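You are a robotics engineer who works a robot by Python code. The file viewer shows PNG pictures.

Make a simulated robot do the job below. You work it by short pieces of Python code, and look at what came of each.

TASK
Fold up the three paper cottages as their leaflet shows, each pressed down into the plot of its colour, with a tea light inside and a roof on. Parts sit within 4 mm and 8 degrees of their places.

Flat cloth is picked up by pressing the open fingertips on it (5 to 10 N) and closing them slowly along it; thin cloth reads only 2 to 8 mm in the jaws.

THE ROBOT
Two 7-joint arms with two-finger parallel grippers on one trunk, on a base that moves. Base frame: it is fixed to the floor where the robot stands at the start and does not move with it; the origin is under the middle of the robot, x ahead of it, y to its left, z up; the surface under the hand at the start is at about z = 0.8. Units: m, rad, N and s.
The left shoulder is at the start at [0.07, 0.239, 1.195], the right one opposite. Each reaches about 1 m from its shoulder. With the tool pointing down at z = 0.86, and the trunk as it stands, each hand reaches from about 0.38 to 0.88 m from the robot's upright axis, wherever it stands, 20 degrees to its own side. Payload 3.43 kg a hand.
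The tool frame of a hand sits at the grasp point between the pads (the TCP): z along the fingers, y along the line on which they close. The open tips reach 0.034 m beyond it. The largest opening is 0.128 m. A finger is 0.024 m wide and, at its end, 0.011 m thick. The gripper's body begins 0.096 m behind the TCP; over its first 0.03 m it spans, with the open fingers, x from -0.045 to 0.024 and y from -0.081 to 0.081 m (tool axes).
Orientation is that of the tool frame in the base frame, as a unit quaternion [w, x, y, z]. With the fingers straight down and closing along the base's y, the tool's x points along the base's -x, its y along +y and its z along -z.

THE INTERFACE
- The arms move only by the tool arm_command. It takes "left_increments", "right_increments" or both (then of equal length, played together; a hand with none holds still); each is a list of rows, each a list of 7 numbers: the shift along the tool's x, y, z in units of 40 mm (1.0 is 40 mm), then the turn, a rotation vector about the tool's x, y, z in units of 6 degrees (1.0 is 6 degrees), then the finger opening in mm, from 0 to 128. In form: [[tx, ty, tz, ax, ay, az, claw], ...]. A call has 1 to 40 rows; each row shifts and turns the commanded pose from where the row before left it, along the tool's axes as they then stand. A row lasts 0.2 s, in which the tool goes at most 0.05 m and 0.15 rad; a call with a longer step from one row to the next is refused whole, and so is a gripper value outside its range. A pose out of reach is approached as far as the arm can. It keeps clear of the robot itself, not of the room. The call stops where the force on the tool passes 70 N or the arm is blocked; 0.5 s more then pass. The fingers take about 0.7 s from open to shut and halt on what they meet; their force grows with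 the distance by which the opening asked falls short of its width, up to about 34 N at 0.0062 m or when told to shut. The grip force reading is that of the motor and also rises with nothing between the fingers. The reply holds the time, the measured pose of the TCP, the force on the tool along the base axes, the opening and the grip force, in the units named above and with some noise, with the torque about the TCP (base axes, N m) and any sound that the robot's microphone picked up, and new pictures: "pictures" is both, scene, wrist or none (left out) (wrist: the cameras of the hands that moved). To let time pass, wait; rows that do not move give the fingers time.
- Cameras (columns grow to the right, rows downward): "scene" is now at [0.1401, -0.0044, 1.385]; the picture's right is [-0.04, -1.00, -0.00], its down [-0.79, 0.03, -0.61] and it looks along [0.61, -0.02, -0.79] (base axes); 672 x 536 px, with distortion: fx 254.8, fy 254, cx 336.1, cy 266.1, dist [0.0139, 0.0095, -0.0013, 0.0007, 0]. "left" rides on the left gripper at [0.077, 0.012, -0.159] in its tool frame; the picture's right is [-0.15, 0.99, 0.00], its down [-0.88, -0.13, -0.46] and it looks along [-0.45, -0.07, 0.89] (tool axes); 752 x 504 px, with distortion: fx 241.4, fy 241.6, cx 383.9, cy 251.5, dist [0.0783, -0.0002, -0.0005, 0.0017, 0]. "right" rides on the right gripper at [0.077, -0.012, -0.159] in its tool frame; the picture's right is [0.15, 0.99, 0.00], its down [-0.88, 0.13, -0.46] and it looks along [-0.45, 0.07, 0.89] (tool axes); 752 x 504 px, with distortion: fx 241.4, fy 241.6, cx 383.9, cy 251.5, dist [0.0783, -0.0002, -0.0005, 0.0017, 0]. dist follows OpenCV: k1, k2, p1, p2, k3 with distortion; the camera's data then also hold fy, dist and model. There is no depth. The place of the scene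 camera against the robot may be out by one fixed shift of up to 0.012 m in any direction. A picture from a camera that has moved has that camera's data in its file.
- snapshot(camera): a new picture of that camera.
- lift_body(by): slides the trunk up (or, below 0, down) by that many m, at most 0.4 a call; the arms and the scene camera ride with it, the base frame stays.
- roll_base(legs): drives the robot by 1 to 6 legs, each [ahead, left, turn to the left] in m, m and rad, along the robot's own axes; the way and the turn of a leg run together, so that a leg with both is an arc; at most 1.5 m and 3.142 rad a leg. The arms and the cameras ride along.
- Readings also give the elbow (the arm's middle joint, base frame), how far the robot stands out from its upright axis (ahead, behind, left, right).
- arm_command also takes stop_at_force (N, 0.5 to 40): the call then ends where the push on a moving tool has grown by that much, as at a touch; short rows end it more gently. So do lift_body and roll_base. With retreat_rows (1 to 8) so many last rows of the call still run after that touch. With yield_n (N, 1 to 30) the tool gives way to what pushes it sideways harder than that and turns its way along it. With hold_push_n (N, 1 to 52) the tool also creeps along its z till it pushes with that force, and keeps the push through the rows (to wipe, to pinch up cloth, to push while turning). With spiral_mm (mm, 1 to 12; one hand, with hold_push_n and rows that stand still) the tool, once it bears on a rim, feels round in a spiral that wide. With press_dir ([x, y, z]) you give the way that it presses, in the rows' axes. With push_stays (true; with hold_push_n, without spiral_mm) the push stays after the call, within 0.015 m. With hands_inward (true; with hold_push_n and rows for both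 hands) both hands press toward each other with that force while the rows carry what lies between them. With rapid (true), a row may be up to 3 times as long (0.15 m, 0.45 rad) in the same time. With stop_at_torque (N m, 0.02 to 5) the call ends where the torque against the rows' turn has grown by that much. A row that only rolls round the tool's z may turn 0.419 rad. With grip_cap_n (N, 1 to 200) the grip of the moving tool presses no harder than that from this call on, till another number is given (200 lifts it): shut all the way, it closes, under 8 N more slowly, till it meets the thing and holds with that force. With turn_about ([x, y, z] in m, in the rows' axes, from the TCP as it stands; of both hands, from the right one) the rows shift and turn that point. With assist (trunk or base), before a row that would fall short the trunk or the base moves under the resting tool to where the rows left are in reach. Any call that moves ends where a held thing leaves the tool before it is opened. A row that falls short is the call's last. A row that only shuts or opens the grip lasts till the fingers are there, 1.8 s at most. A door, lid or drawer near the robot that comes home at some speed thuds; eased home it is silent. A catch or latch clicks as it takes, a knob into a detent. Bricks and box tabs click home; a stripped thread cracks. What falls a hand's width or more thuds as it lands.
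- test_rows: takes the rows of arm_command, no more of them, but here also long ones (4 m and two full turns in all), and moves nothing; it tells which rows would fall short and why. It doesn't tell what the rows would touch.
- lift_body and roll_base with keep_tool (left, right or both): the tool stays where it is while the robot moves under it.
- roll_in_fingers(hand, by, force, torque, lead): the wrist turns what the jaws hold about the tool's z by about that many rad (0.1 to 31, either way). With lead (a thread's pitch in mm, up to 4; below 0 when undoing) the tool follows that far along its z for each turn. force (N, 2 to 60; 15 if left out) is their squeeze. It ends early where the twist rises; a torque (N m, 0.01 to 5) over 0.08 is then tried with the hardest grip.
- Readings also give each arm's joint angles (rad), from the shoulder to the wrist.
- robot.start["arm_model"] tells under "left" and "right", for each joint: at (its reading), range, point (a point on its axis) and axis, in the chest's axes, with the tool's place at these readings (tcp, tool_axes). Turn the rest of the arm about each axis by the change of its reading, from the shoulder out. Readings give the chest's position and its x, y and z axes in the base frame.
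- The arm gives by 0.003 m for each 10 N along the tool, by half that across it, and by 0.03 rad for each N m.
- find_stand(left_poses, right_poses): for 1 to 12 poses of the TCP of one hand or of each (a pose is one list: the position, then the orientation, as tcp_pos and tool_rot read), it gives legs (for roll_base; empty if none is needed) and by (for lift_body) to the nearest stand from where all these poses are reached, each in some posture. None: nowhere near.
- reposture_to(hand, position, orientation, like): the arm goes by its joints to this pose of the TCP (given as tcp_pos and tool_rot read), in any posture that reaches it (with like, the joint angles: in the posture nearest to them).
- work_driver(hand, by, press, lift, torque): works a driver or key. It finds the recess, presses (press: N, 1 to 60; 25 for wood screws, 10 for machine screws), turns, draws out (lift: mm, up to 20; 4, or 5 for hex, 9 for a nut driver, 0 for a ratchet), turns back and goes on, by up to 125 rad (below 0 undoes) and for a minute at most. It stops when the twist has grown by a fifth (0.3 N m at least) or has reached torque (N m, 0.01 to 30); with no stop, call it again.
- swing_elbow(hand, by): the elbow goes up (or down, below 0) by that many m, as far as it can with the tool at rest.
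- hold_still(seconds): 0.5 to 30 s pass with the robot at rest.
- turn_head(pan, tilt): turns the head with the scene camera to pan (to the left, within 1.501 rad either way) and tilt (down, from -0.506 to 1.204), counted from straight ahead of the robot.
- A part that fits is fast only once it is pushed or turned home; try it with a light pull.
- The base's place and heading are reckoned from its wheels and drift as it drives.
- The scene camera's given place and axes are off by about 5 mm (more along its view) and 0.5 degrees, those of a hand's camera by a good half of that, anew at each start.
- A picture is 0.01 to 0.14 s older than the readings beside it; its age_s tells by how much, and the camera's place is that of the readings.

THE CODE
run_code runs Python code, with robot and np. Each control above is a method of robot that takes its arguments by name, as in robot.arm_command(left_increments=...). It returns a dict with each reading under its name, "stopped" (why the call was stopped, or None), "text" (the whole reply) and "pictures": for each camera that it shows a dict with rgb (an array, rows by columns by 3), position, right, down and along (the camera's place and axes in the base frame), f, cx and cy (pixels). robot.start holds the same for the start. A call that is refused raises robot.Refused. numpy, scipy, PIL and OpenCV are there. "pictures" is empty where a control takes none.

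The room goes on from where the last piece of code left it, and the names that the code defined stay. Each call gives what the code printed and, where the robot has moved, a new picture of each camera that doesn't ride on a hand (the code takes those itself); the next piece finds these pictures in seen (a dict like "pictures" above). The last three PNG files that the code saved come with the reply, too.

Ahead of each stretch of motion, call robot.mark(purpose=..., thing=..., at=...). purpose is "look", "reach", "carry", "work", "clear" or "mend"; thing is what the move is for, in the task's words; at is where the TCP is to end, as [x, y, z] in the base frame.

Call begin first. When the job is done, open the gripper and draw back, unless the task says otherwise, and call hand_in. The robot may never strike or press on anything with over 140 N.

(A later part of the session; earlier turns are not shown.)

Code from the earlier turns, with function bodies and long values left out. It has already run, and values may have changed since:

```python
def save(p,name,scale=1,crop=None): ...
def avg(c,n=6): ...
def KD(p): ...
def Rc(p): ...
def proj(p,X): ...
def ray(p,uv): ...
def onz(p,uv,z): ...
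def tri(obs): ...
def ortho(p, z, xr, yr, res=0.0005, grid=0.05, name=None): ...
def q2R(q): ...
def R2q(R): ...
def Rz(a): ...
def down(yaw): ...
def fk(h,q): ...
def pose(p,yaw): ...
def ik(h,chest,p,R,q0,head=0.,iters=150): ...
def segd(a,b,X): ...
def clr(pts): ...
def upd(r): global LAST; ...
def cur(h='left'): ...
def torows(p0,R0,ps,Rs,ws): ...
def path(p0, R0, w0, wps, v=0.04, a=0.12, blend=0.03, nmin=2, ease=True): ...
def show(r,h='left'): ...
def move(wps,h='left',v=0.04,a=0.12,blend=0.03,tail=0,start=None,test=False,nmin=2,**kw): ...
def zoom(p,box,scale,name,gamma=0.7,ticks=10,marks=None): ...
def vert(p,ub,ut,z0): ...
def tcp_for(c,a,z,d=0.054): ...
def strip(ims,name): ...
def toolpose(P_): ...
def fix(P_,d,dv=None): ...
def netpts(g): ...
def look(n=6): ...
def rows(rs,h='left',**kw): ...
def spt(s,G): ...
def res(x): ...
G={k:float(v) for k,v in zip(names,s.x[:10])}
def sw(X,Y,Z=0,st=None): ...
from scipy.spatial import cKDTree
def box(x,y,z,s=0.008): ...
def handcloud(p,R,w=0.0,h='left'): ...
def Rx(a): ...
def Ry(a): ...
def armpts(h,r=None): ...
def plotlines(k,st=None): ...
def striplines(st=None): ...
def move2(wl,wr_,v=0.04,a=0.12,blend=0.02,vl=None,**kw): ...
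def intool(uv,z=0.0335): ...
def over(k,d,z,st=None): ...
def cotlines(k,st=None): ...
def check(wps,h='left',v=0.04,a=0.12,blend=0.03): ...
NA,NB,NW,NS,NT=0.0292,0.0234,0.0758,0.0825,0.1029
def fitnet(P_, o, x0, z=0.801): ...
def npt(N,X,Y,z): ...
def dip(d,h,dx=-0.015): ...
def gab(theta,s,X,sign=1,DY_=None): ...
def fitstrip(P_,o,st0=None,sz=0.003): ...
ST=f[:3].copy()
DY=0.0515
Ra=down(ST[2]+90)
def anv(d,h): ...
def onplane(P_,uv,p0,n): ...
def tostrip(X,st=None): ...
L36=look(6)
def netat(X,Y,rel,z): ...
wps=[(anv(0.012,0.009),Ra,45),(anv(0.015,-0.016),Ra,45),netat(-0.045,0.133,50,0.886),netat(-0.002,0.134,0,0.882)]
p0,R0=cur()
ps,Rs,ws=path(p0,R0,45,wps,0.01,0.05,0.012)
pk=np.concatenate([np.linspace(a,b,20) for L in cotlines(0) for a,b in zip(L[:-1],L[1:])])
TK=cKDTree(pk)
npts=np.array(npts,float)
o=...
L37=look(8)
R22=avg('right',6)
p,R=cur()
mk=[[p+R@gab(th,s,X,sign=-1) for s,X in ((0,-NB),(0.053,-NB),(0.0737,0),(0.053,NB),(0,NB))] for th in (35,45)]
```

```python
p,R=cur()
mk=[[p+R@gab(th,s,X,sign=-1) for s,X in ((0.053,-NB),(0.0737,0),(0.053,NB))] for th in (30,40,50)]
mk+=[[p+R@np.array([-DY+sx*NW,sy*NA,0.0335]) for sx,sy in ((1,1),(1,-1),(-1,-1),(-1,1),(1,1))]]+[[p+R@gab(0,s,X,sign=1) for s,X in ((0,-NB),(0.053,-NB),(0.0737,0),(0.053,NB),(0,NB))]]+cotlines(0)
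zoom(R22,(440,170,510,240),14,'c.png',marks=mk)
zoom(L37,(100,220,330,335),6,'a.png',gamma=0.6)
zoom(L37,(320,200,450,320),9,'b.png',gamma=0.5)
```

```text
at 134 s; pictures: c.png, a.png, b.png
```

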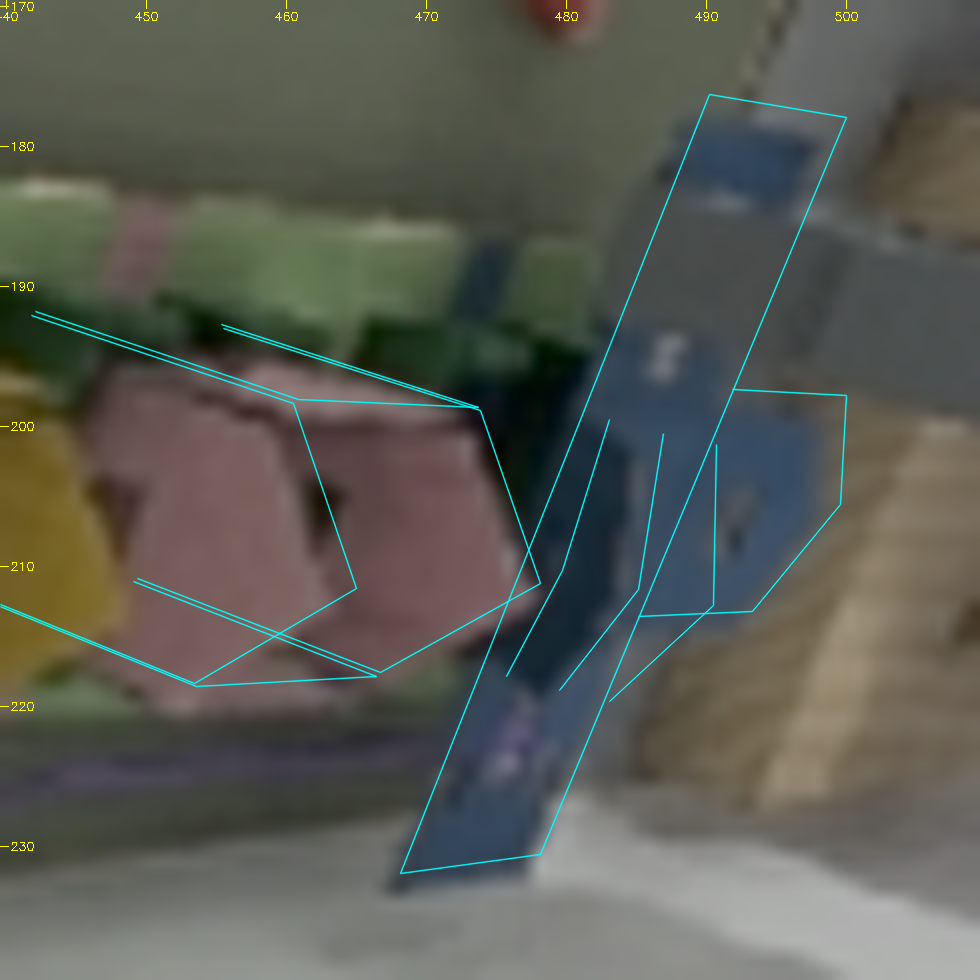

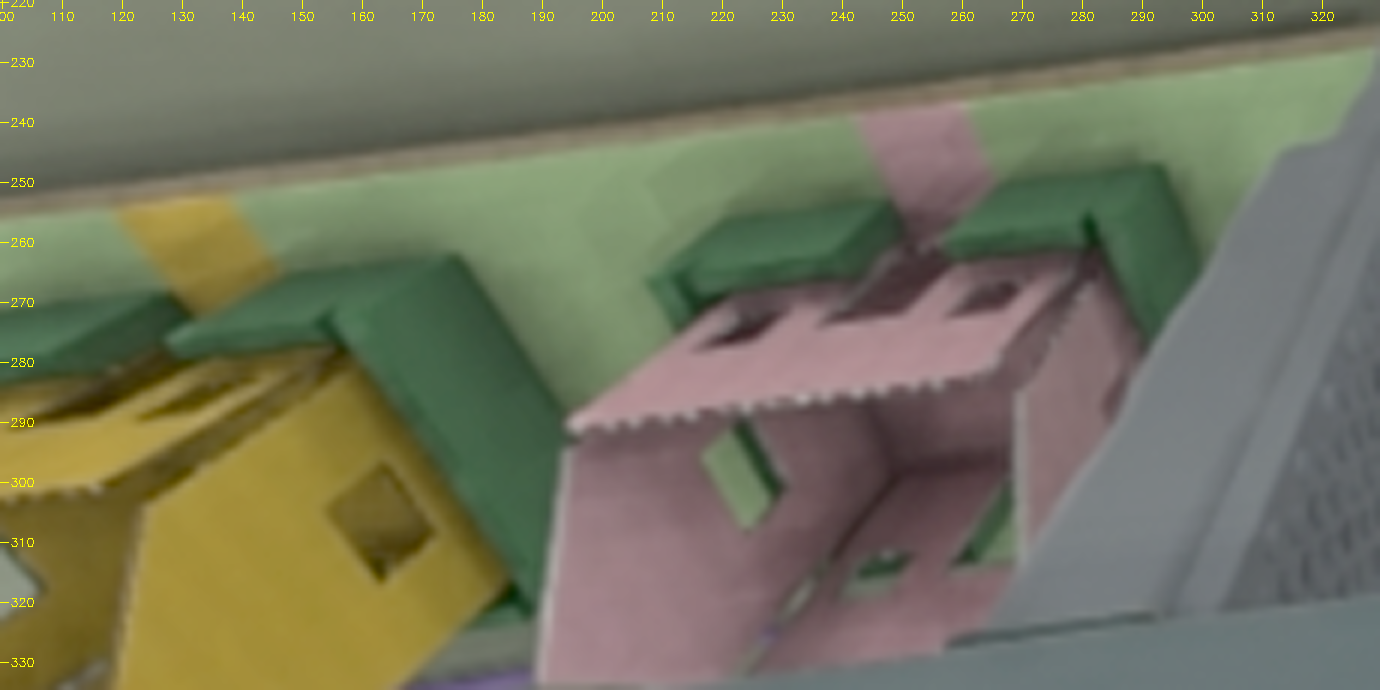

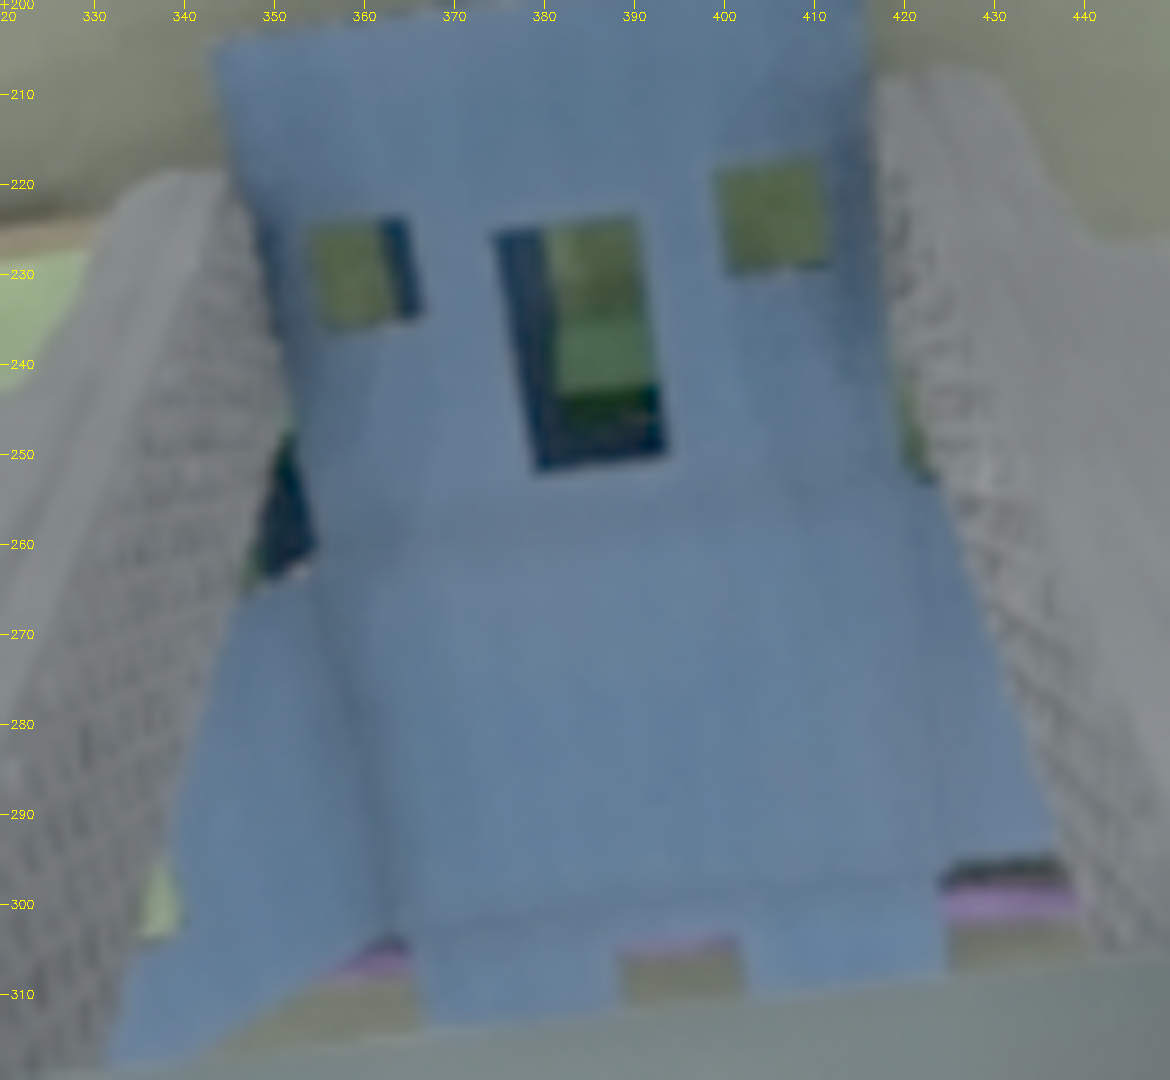

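```python
o={'-SX,-g,0':(242.3,239),'-SX,g,0':(260.7,236.5),'-SX,-P-g,0':(119,254.3),'-SX,-P+g,0':(138,251.8),'-ox,oy,0':(293,247.3),'-ox,-P+oy,0':(175.7,262),'-ox,-oy,H':(207.5,266.5),'-ox,g,H':(256,260),'-ox,-P+g,H':(127.3,276.7),'-ox,-g,0':(247.5,253),'-ox,P+g,0':(381,235.5)}
x=fitstrip(L37,o)
X=np.array([sw(*spt(s,G),st=x[:3]) for s in o])+[0,0,x[3]]; print((proj(L37,X)-np.array(list(o.values()))).round(1).tolist())
p,R=cur(); print(tostrip(p-DY*R[:,0],x[:3]), np.degrees(np.arctan2(-R[0,1],R[1,1])))
dz=np.array([0,0,x[3]])
mk=[[np.array(q)+dz for q in L] for L in plotlines(1,x[:3])]+[[sw(-G['SX'],G['P']+s*G['g'],0,x[:3])+dz,sw(-G['ox'],G['P']+s*G['g'],0,x[:3])+dz,sw(-G['ox'],G['P']+s*G['g'],G['H'],x[:3])+dz] for s in (-1,1)]+[[sw(sx*G['SX'],sy*G['SY'],0,x[:3])+dz for sx,sy in ((1,1),(1,-1),(-1,-1),(-1,1),(1,1))]]
zoom(L37,(320,200,450,320),9,'b.png',gamma=0.5,marks=mk)
print(intool([(343.3,204.5),(415.5,194),(354.5,261),(364,302.5),(423.8,296),(423.5,253.5)]))
```

```text
strip [ 0.8243 -0.3292 -6.4851 -0.0004] cost 4.4 23
[[-0.3, 0.4], [-0.6, 0.6], [-0.5, 0.2], [-0.1, 0.4], [0.3, -0.4], [0.9, -0.4], [-0.5, -0.2], [0.3, 0.1], [0.2, -0.4], [0.7, -0.3], [-0.1, 0.0]]
[-0.0025  0.1344  0.0688] -6.411534256008613
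[[ 0.0237 -0.0281  0.0335]
 [ 0.0237  0.0295  0.0335]
 [-0.0283 -0.0296  0.0335]
 [-0.0756 -0.0296  0.0335]
 [-0.0762  0.0291  0.0335]
 [-0.0297  0.0321  0.0335]]
at 134 s; pictures: b.png
```

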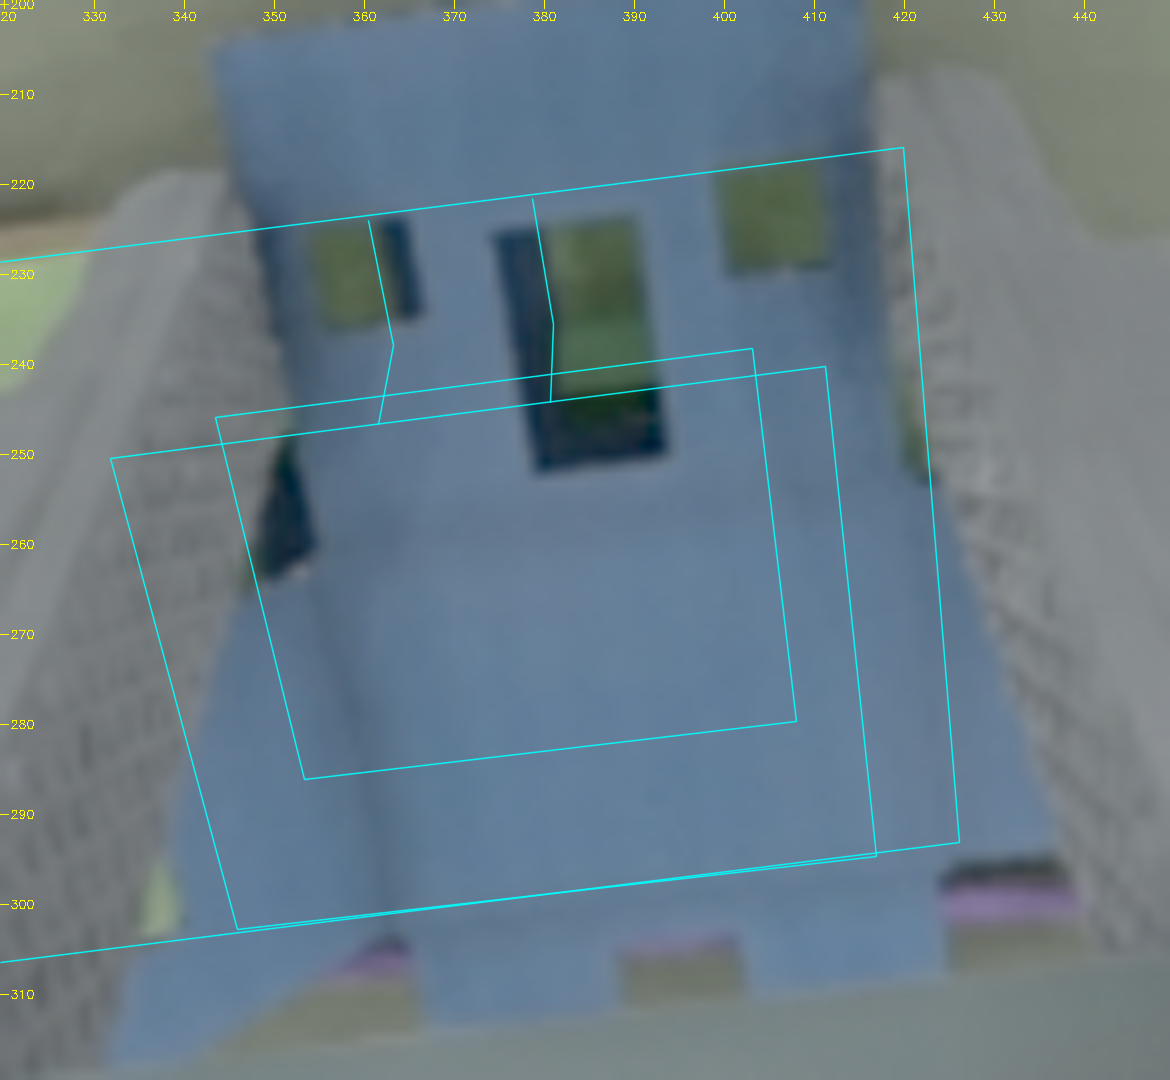

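```python
ST=np.array(x[:3]); DY=0.052; Rs_=down(ST[2])
tg=sw(-DY,G['P']+0.0007,0); tg[2]=G['zs']+G['H']+0.0345+0.0003
robot.mark(purpose='carry',thing='blue cottage sheet',at=list(map(float,tg)))
mid=sw(-DY,G['P']+0.003,0); mid[2]=0.8715
r=move([(mid,Rs_,45),(tg,Rs_,45)],v=0.005,blend=0.002,tail=2,stop_at_force=5)
L38=look(8); R23=avg('right',6); p,R=cur(); print(p,tg, tostrip(p-DY*R[:,0]))
mk=plotlines(1)+[[sw(-G['SX'],G['P']+s*G['g'],0),sw(-G['ox'],G['P']+s*G['g'],0),sw(-G['ox'],G['P']+s*G['g'],G['H'])] for s in (-1,1)]+[[sw(sx*G['SX'],sy*G['SY'],0) for sx,sy in ((1,1),(1,-1),(-1,-1),(-1,1),(1,1))]]
zoom(L38,(320,200,450,320),9,'b.png',gamma=0.5,marks=mk)
zoom(L38,(100,130,520,340),3,'a.png',marks=striplines())
zoom(R23,(440,170,510,240),14,'c.png')
```

```text
t 135.7 stopped None p [ 0.787  -0.2013  0.8669] yaw -6.54 zax [-0.002 -0.004 -1.   ] F [0.8, 0.7, -0.2] T [0.01, -0.01, -0.02] w 0.0569 gf 9.6
   > left joints allow a turn about the tool's z of: [0.524, -5.934]
[ 0.7867 -0.2026  0.8667] [ 0.7862 -0.2036  0.8672] [0.0003 0.1217 0.0544]
at 136 s; pictures: scene, b.png, a.png, c.png
```

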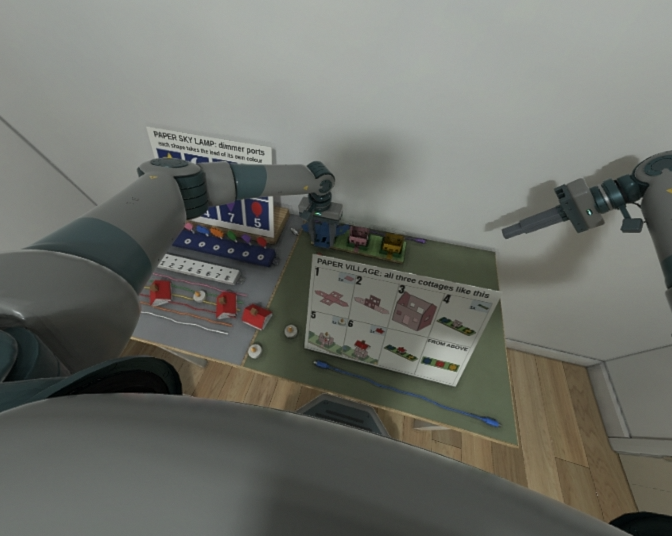

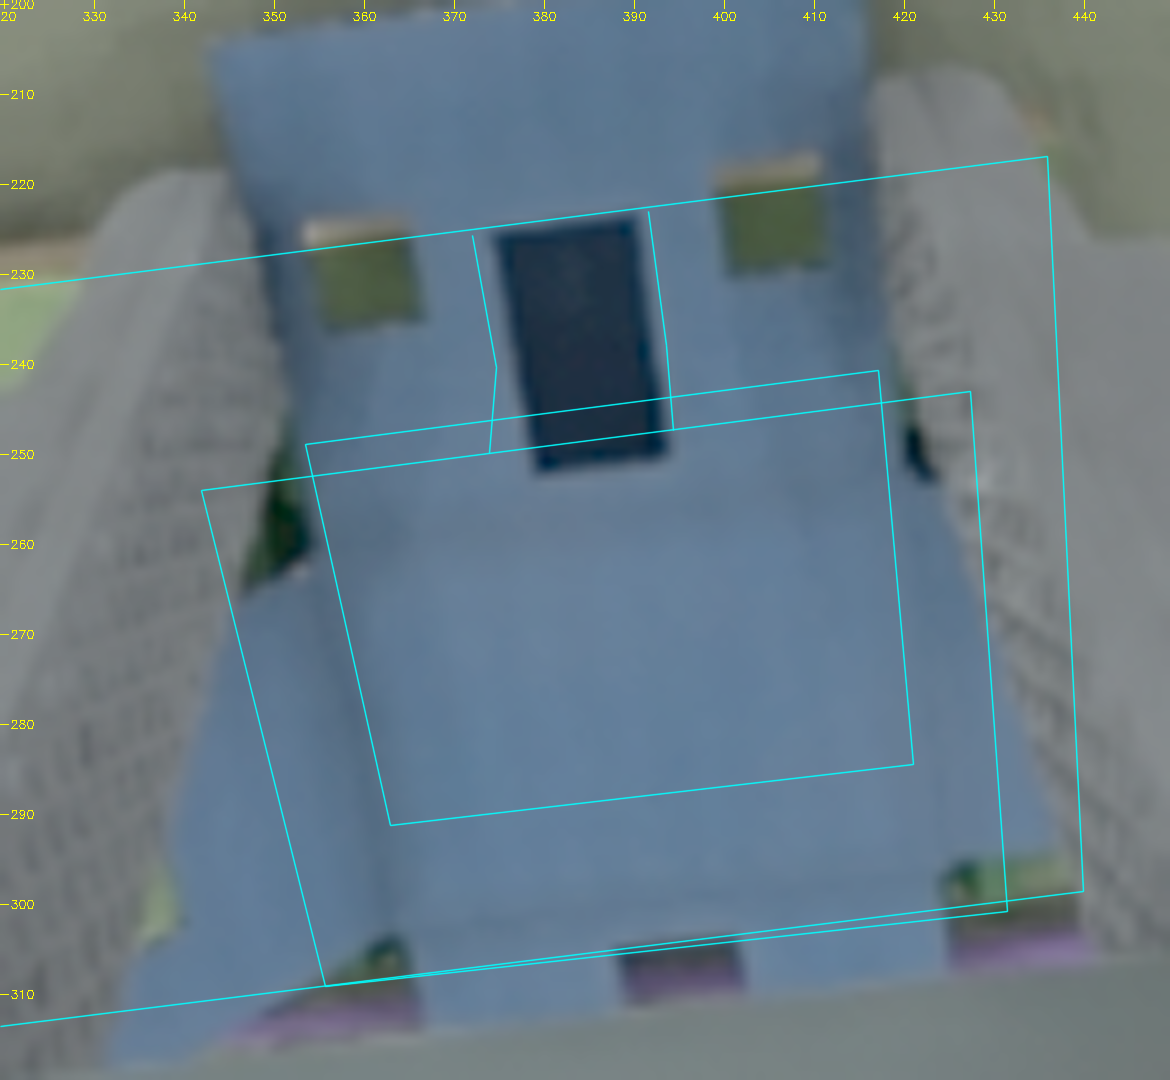

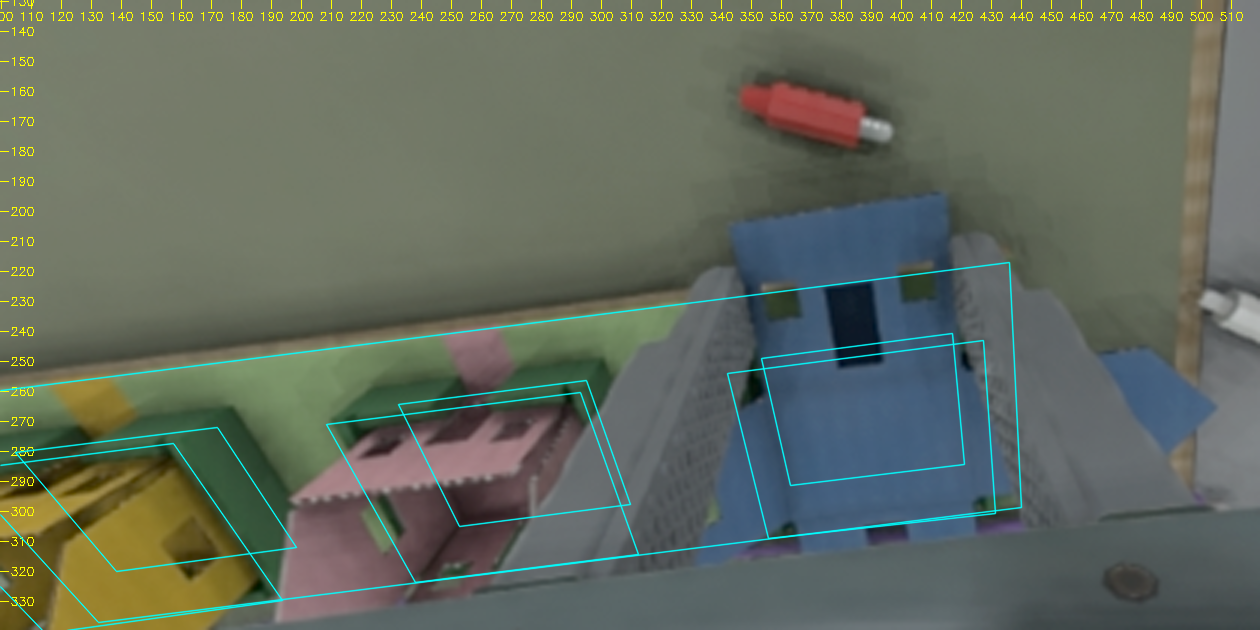

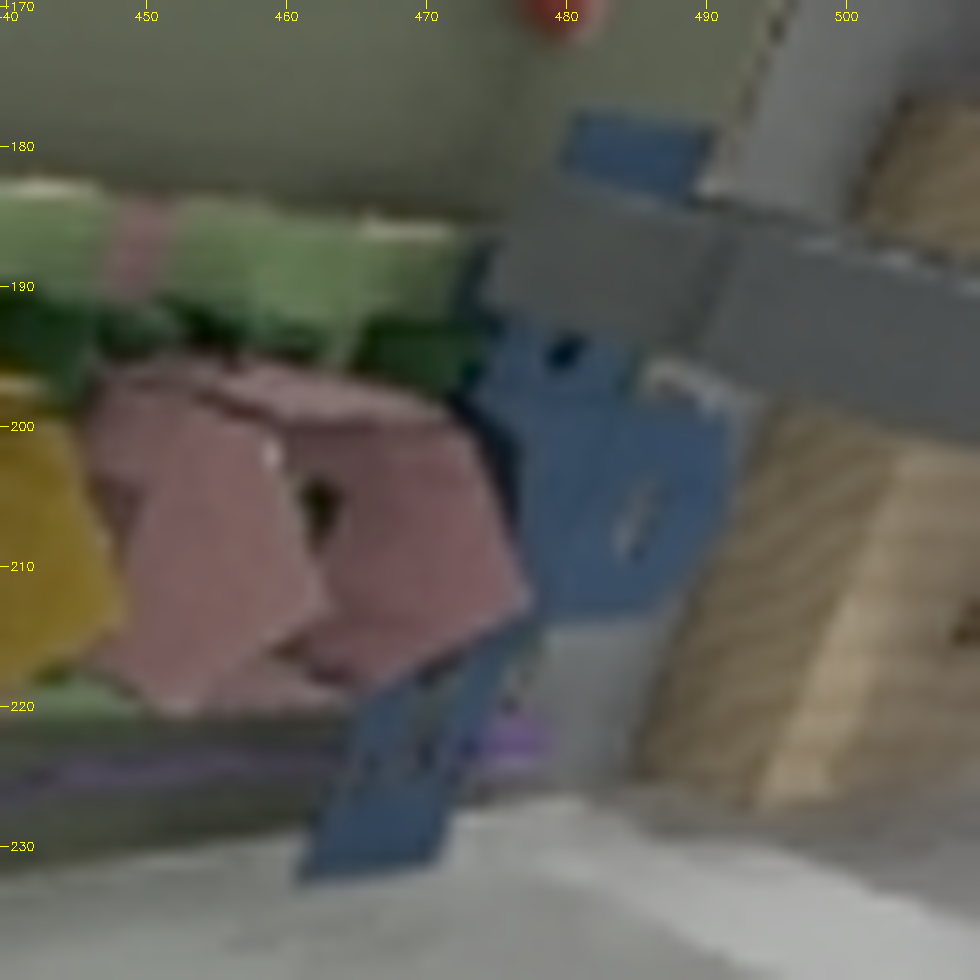

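```python
p,R=cur()
robot.mark(purpose='reach',thing='blue cottage floor',at=list(map(float,over(1,0,0.877))))
r=rows([[0,0,0,0,0,0,67]],grip_cap_n=200)
up=p+[0,0,0.0145]
r=move([(up,Rs_,67),(over(1,0.040,0.883),Rs_,30),(over(1,0.02,0.882),Rs_,11),(over(1,0,0.877),Rs_,11)],v=0.009,blend=0.004,tail=2)
L39=look(8); R24=avg('right',6); p,R=cur(); print(p, tostrip(p))
netl=lambda X0,Y0,Z:[[sw(X0+sx*NW,Y0+sy*NA,Z) for sx,sy in ((1,1),(1,-1),(-1,-1),(-1,1),(1,1))],[sw(X0+X,Y0+Y,Z) for X,Y in ((-NB,NA),(-NB,NS),(0,NT),(NB,NS),(NB,NA))]]
zoom(L39,(260,100,540,320),4,'a.png',marks=netl(0,G['P'],G['H']+0.001))
zoom(R24,(440,170,510,240),14,'c.png')
```

```text
t 136.3 stopped None p [ 0.7853 -0.2026  0.8679] yaw -6.54 zax [-0.004 -0.004 -1.   ] F [0.1, 0.0, 0.4] T [-0.01, -0.03, 0.0] w 0.0668 gf 0.1
   > left joints allow a turn about the tool's z of: [0.524, -5.934]
t 138.8 stopped None p [ 0.8388 -0.2099  0.8747] yaw -6.54 zax [ 0.002  0.002 -1.   ] F [0.8, 1.3, -0.2] T [-0.02, 0.0, 0.0] w 0.0114 gf 0.1
   > left joints allow a turn about the tool's z of: [0.349, -5.585]
[ 0.8377 -0.21    0.8758] [-0.0001  0.12    0.0636]
at 139 s; pictures: scene, a.png, c.png
```

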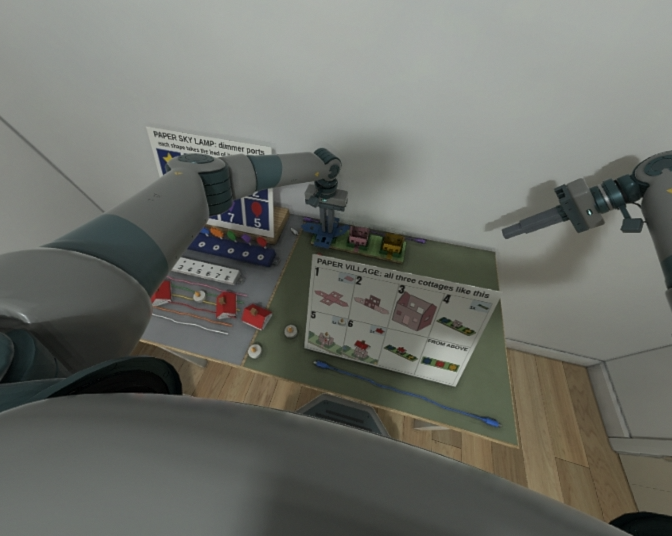

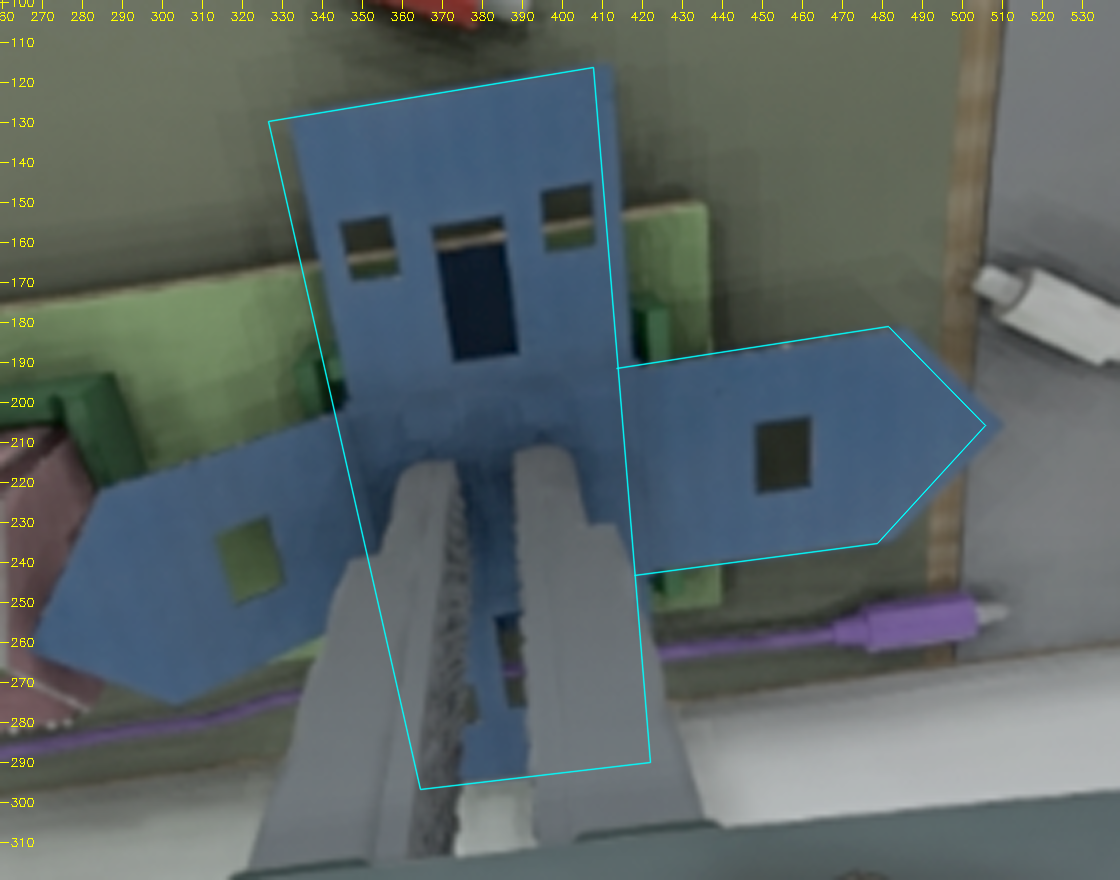

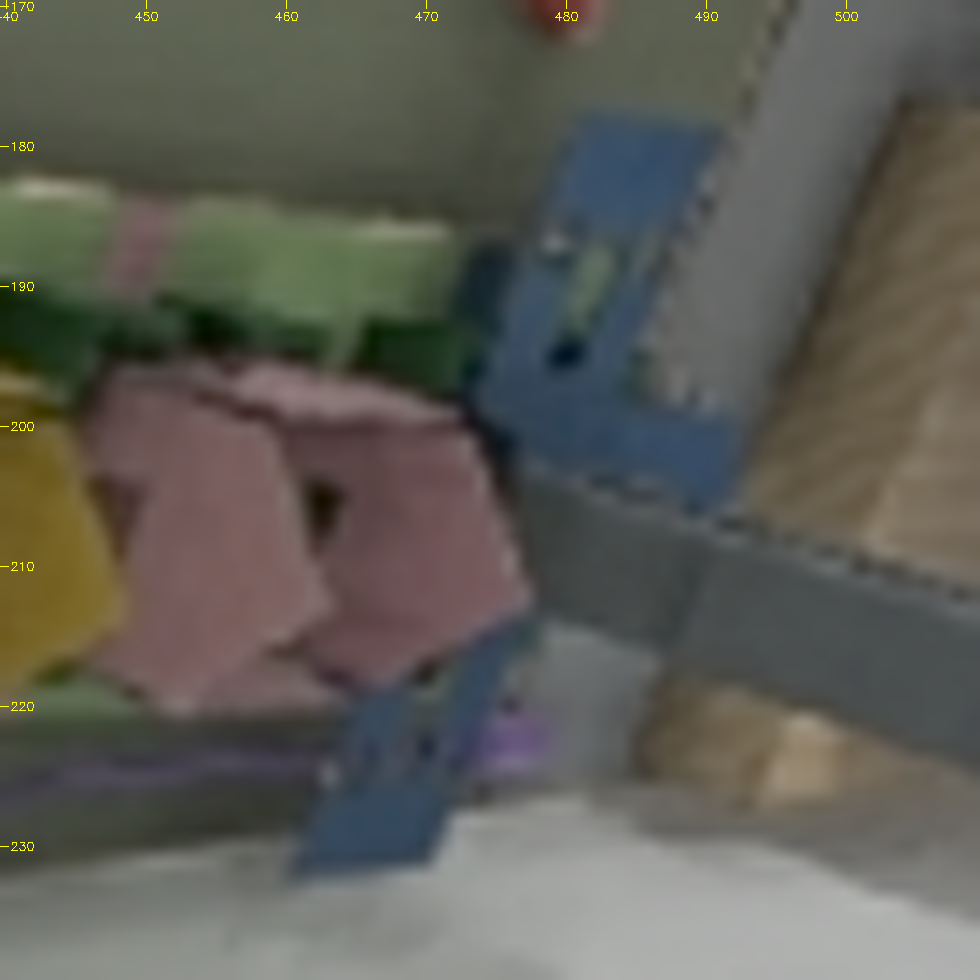

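```python
zoom(L39,(320,140,450,260),9,'a.png',gamma=0.6)
zoom(L39,(60,100,540,320),3,'b.png',marks=striplines())
```

```text
at 139 s; pictures: a.png, b.png
```

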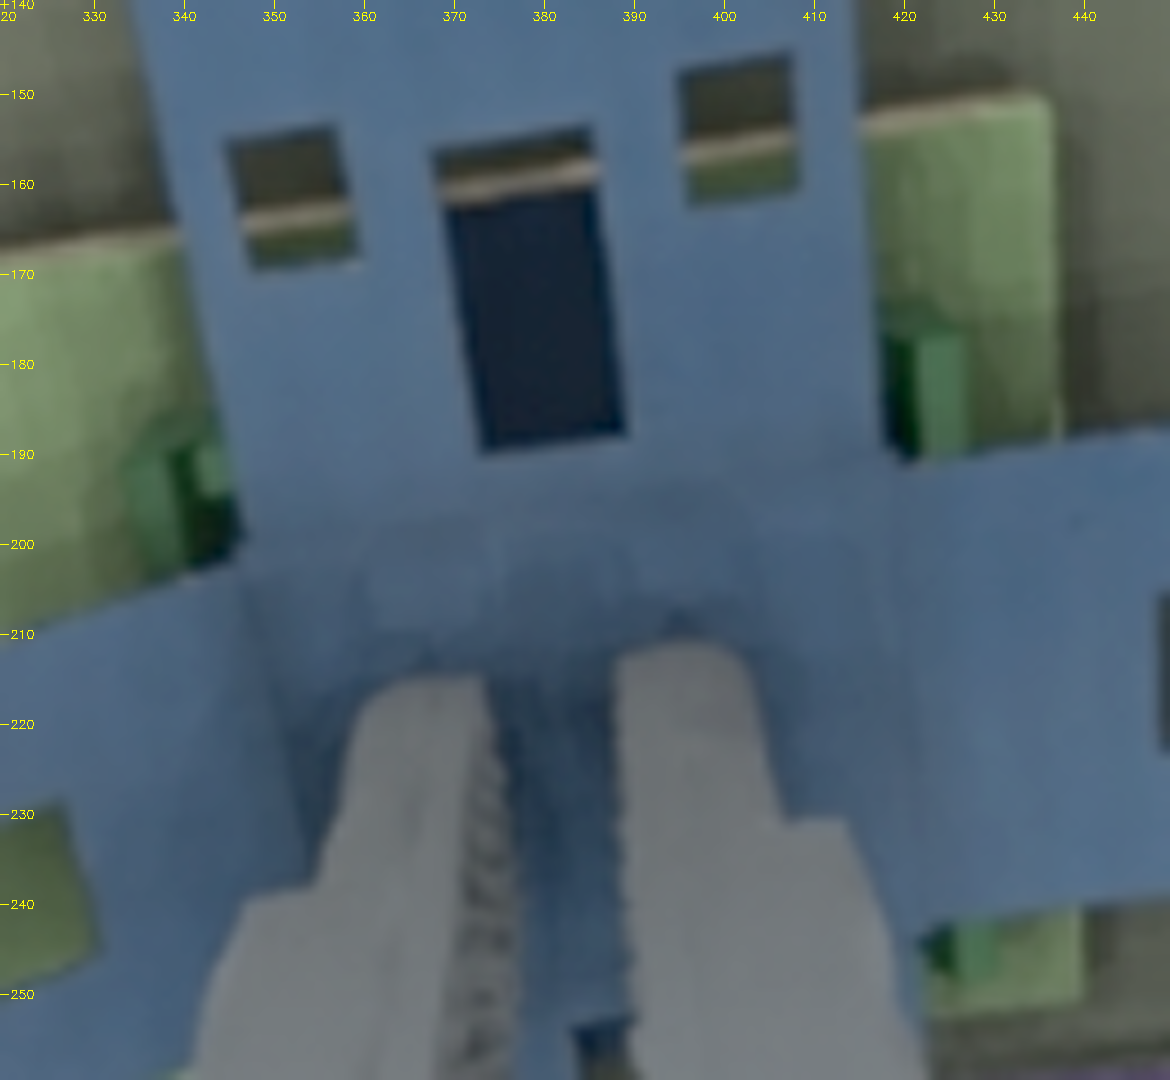

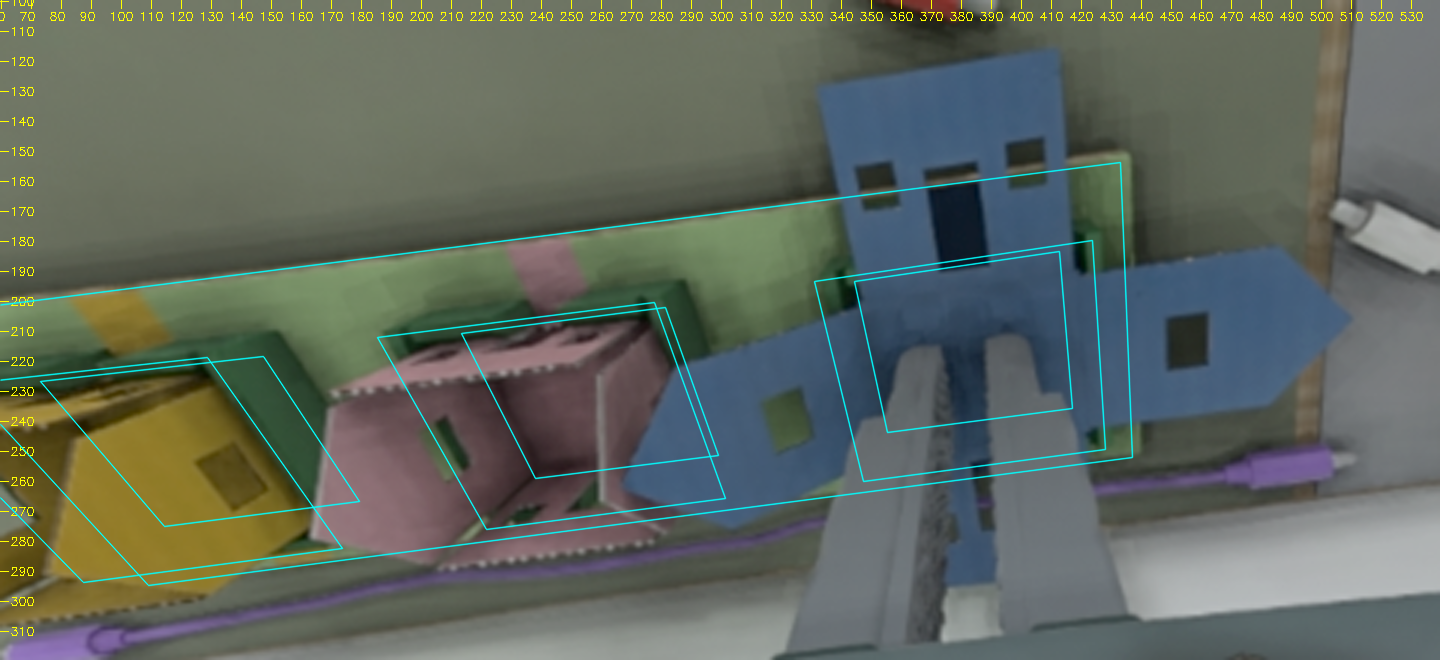

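```python
o={'-SX,SY,0':(436,151),'SX,SY,0':(439.7,250.8),'-ox,P+oy,H':(426.5,176.7),'-ox,P-oy,H':(333,191),'ox,P+oy,H':(430.5,248),'-SX,-g,0':(228.5,180.7),'-SX,g,0':(248.7,178.2),'-ox,oy,0':(287,193.2)}
x=fitstrip(L39,o)
X=np.array([sw(*spt(s,G),st=x[:3]) for s in o])+[0,0,x[3]]; print((proj(L39,X)-np.array(list(o.values()))).round(1).tolist())
on={(-NW,-NA):(332.3,128.3),(-NW,NA):(412.3,115.5),(-NB,-NA):(346.5,201),(-NB,NA):(418.5,191),(NB,NA):(421.5,243),(0,NT):(510.3,205.5),(-NB,NS):(486,181.7),(NB,NS):(482.5,234.5)}
xn=fitnet(L39,on,[0.838,-0.21,-6.5],z=G['zs']+G['H']+x[3]+0.001)
print(tostrip([xn[0],xn[1],0],x[:3]),G['P'], tostrip(cur()[0],x[:3]))
```

```text
strip [ 0.8226 -0.3267 -6.5601  0.0009] cost 4.0 17
[[0.1, 0.1], [-0.3, -0.2], [0.1, 0.3], [-0.0, -0.2], [-0.0, -0.1], [-1.0, 0.4], [0.1, 0.3], [1.0, -1.2]]
net [ 0.8378 -0.2071 -6.7627] cost 4.5 16
[ 0.0015  0.1206 -0.8122] 0.11985686887293823 [0.0018 0.1177 0.0636]
at 139 s; pictures: none, as the robot has not moved
```

```python
ST=np.array(x[:3]); Rs_=down(ST[2])
a_=sw(0.0007,G['P']+0.0002,0); a_[2]=0.870; b_=a_.copy(); b_[2]=0.8445
robot.mark(purpose='work',thing='blue cottage',at=list(map(float,b_)))
r=move([(a_,Rs_,11),(b_,Rs_,11)],v=0.0025,blend=0.001,tail=4,stop_at_force=36)
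L40=look(6); R25=avg('right',6); p,R=cur(); print(p, tostrip(p))
zoom(L40,(260,100,540,320),4,'a.png')
zoom(R25,(400,160,520,250),9,'c.png')
```

```text
t 142.9 stopped None p [ 0.8394 -0.2084  0.8484] yaw -6.42 zax [ 0.006 -0.002 -1.   ] F [0.9, -0.2, 8.0] T [-0.03, 0.03, -0.01] w 0.0114 gf 0.1
   > left joints allow a turn about the tool's z of: [0.349, -5.76]
[ 0.8399 -0.2088  0.8474] [0.0037 0.1191 0.0352]
at 143 s; pictures: scene, a.png, c.png
```

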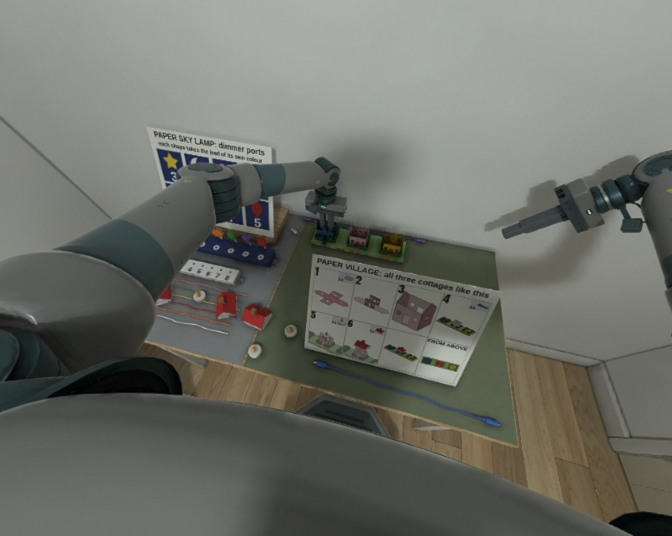

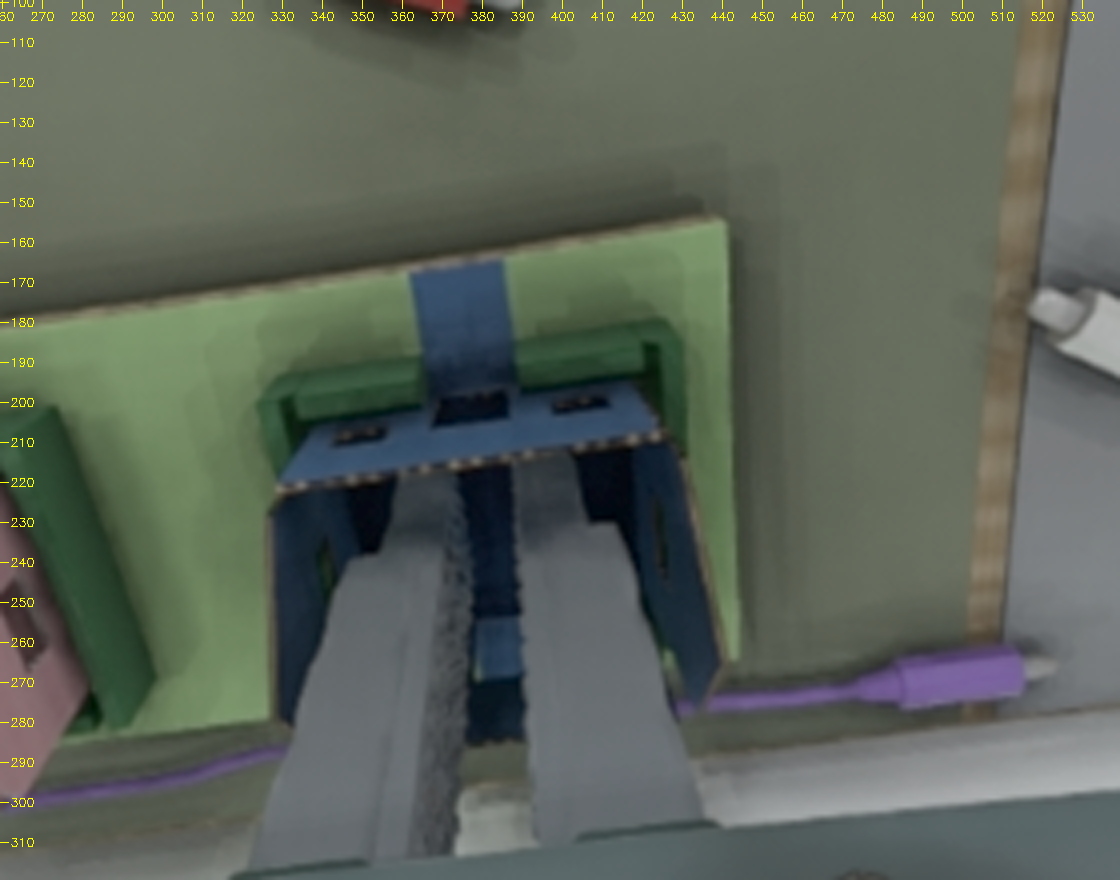

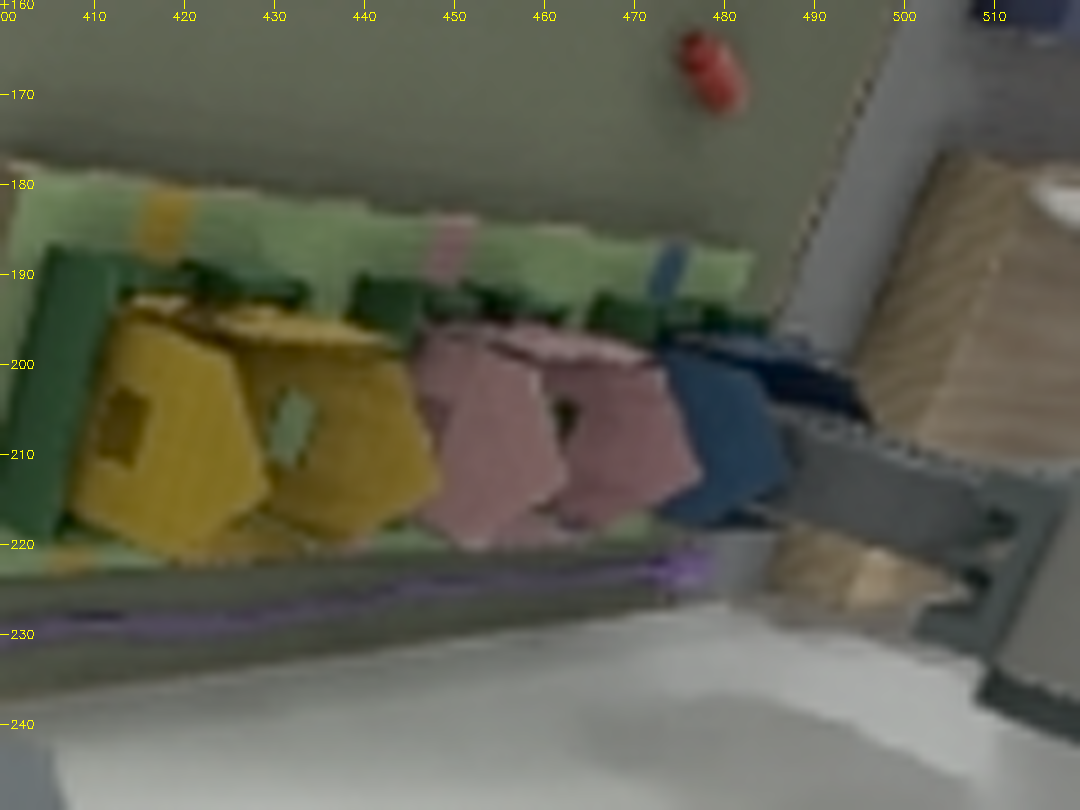

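```python
r=rows([[0,0,0.001/0.04,0,0,0,11]]*2+[[0,0,0,0,0,0,11]]*3,stop_at_force=20)
S20=avg('scene',12)
zoom(S20,(130,260,320,375),7,'a.png',gamma=0.8)
zoom(S20,(295,245,510,395),6,'b.png',gamma=0.8)
print(S20['position'],S20['along'])
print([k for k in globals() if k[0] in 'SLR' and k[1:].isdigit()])
```

```text
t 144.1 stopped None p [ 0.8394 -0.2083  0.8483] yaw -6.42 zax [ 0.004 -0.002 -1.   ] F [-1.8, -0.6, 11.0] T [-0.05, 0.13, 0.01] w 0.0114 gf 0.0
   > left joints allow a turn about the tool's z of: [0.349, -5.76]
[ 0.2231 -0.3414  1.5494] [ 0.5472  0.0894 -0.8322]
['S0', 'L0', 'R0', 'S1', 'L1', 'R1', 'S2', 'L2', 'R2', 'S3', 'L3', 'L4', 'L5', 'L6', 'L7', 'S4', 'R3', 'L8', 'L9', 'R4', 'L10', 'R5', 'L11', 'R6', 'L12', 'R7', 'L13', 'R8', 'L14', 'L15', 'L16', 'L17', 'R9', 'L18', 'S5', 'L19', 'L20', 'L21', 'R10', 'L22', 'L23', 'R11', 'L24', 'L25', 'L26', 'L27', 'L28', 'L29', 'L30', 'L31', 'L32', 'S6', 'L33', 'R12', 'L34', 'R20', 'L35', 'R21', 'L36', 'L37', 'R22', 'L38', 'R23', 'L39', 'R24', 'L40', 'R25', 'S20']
at 144 s; pictures: scene, a.png, b.png
```

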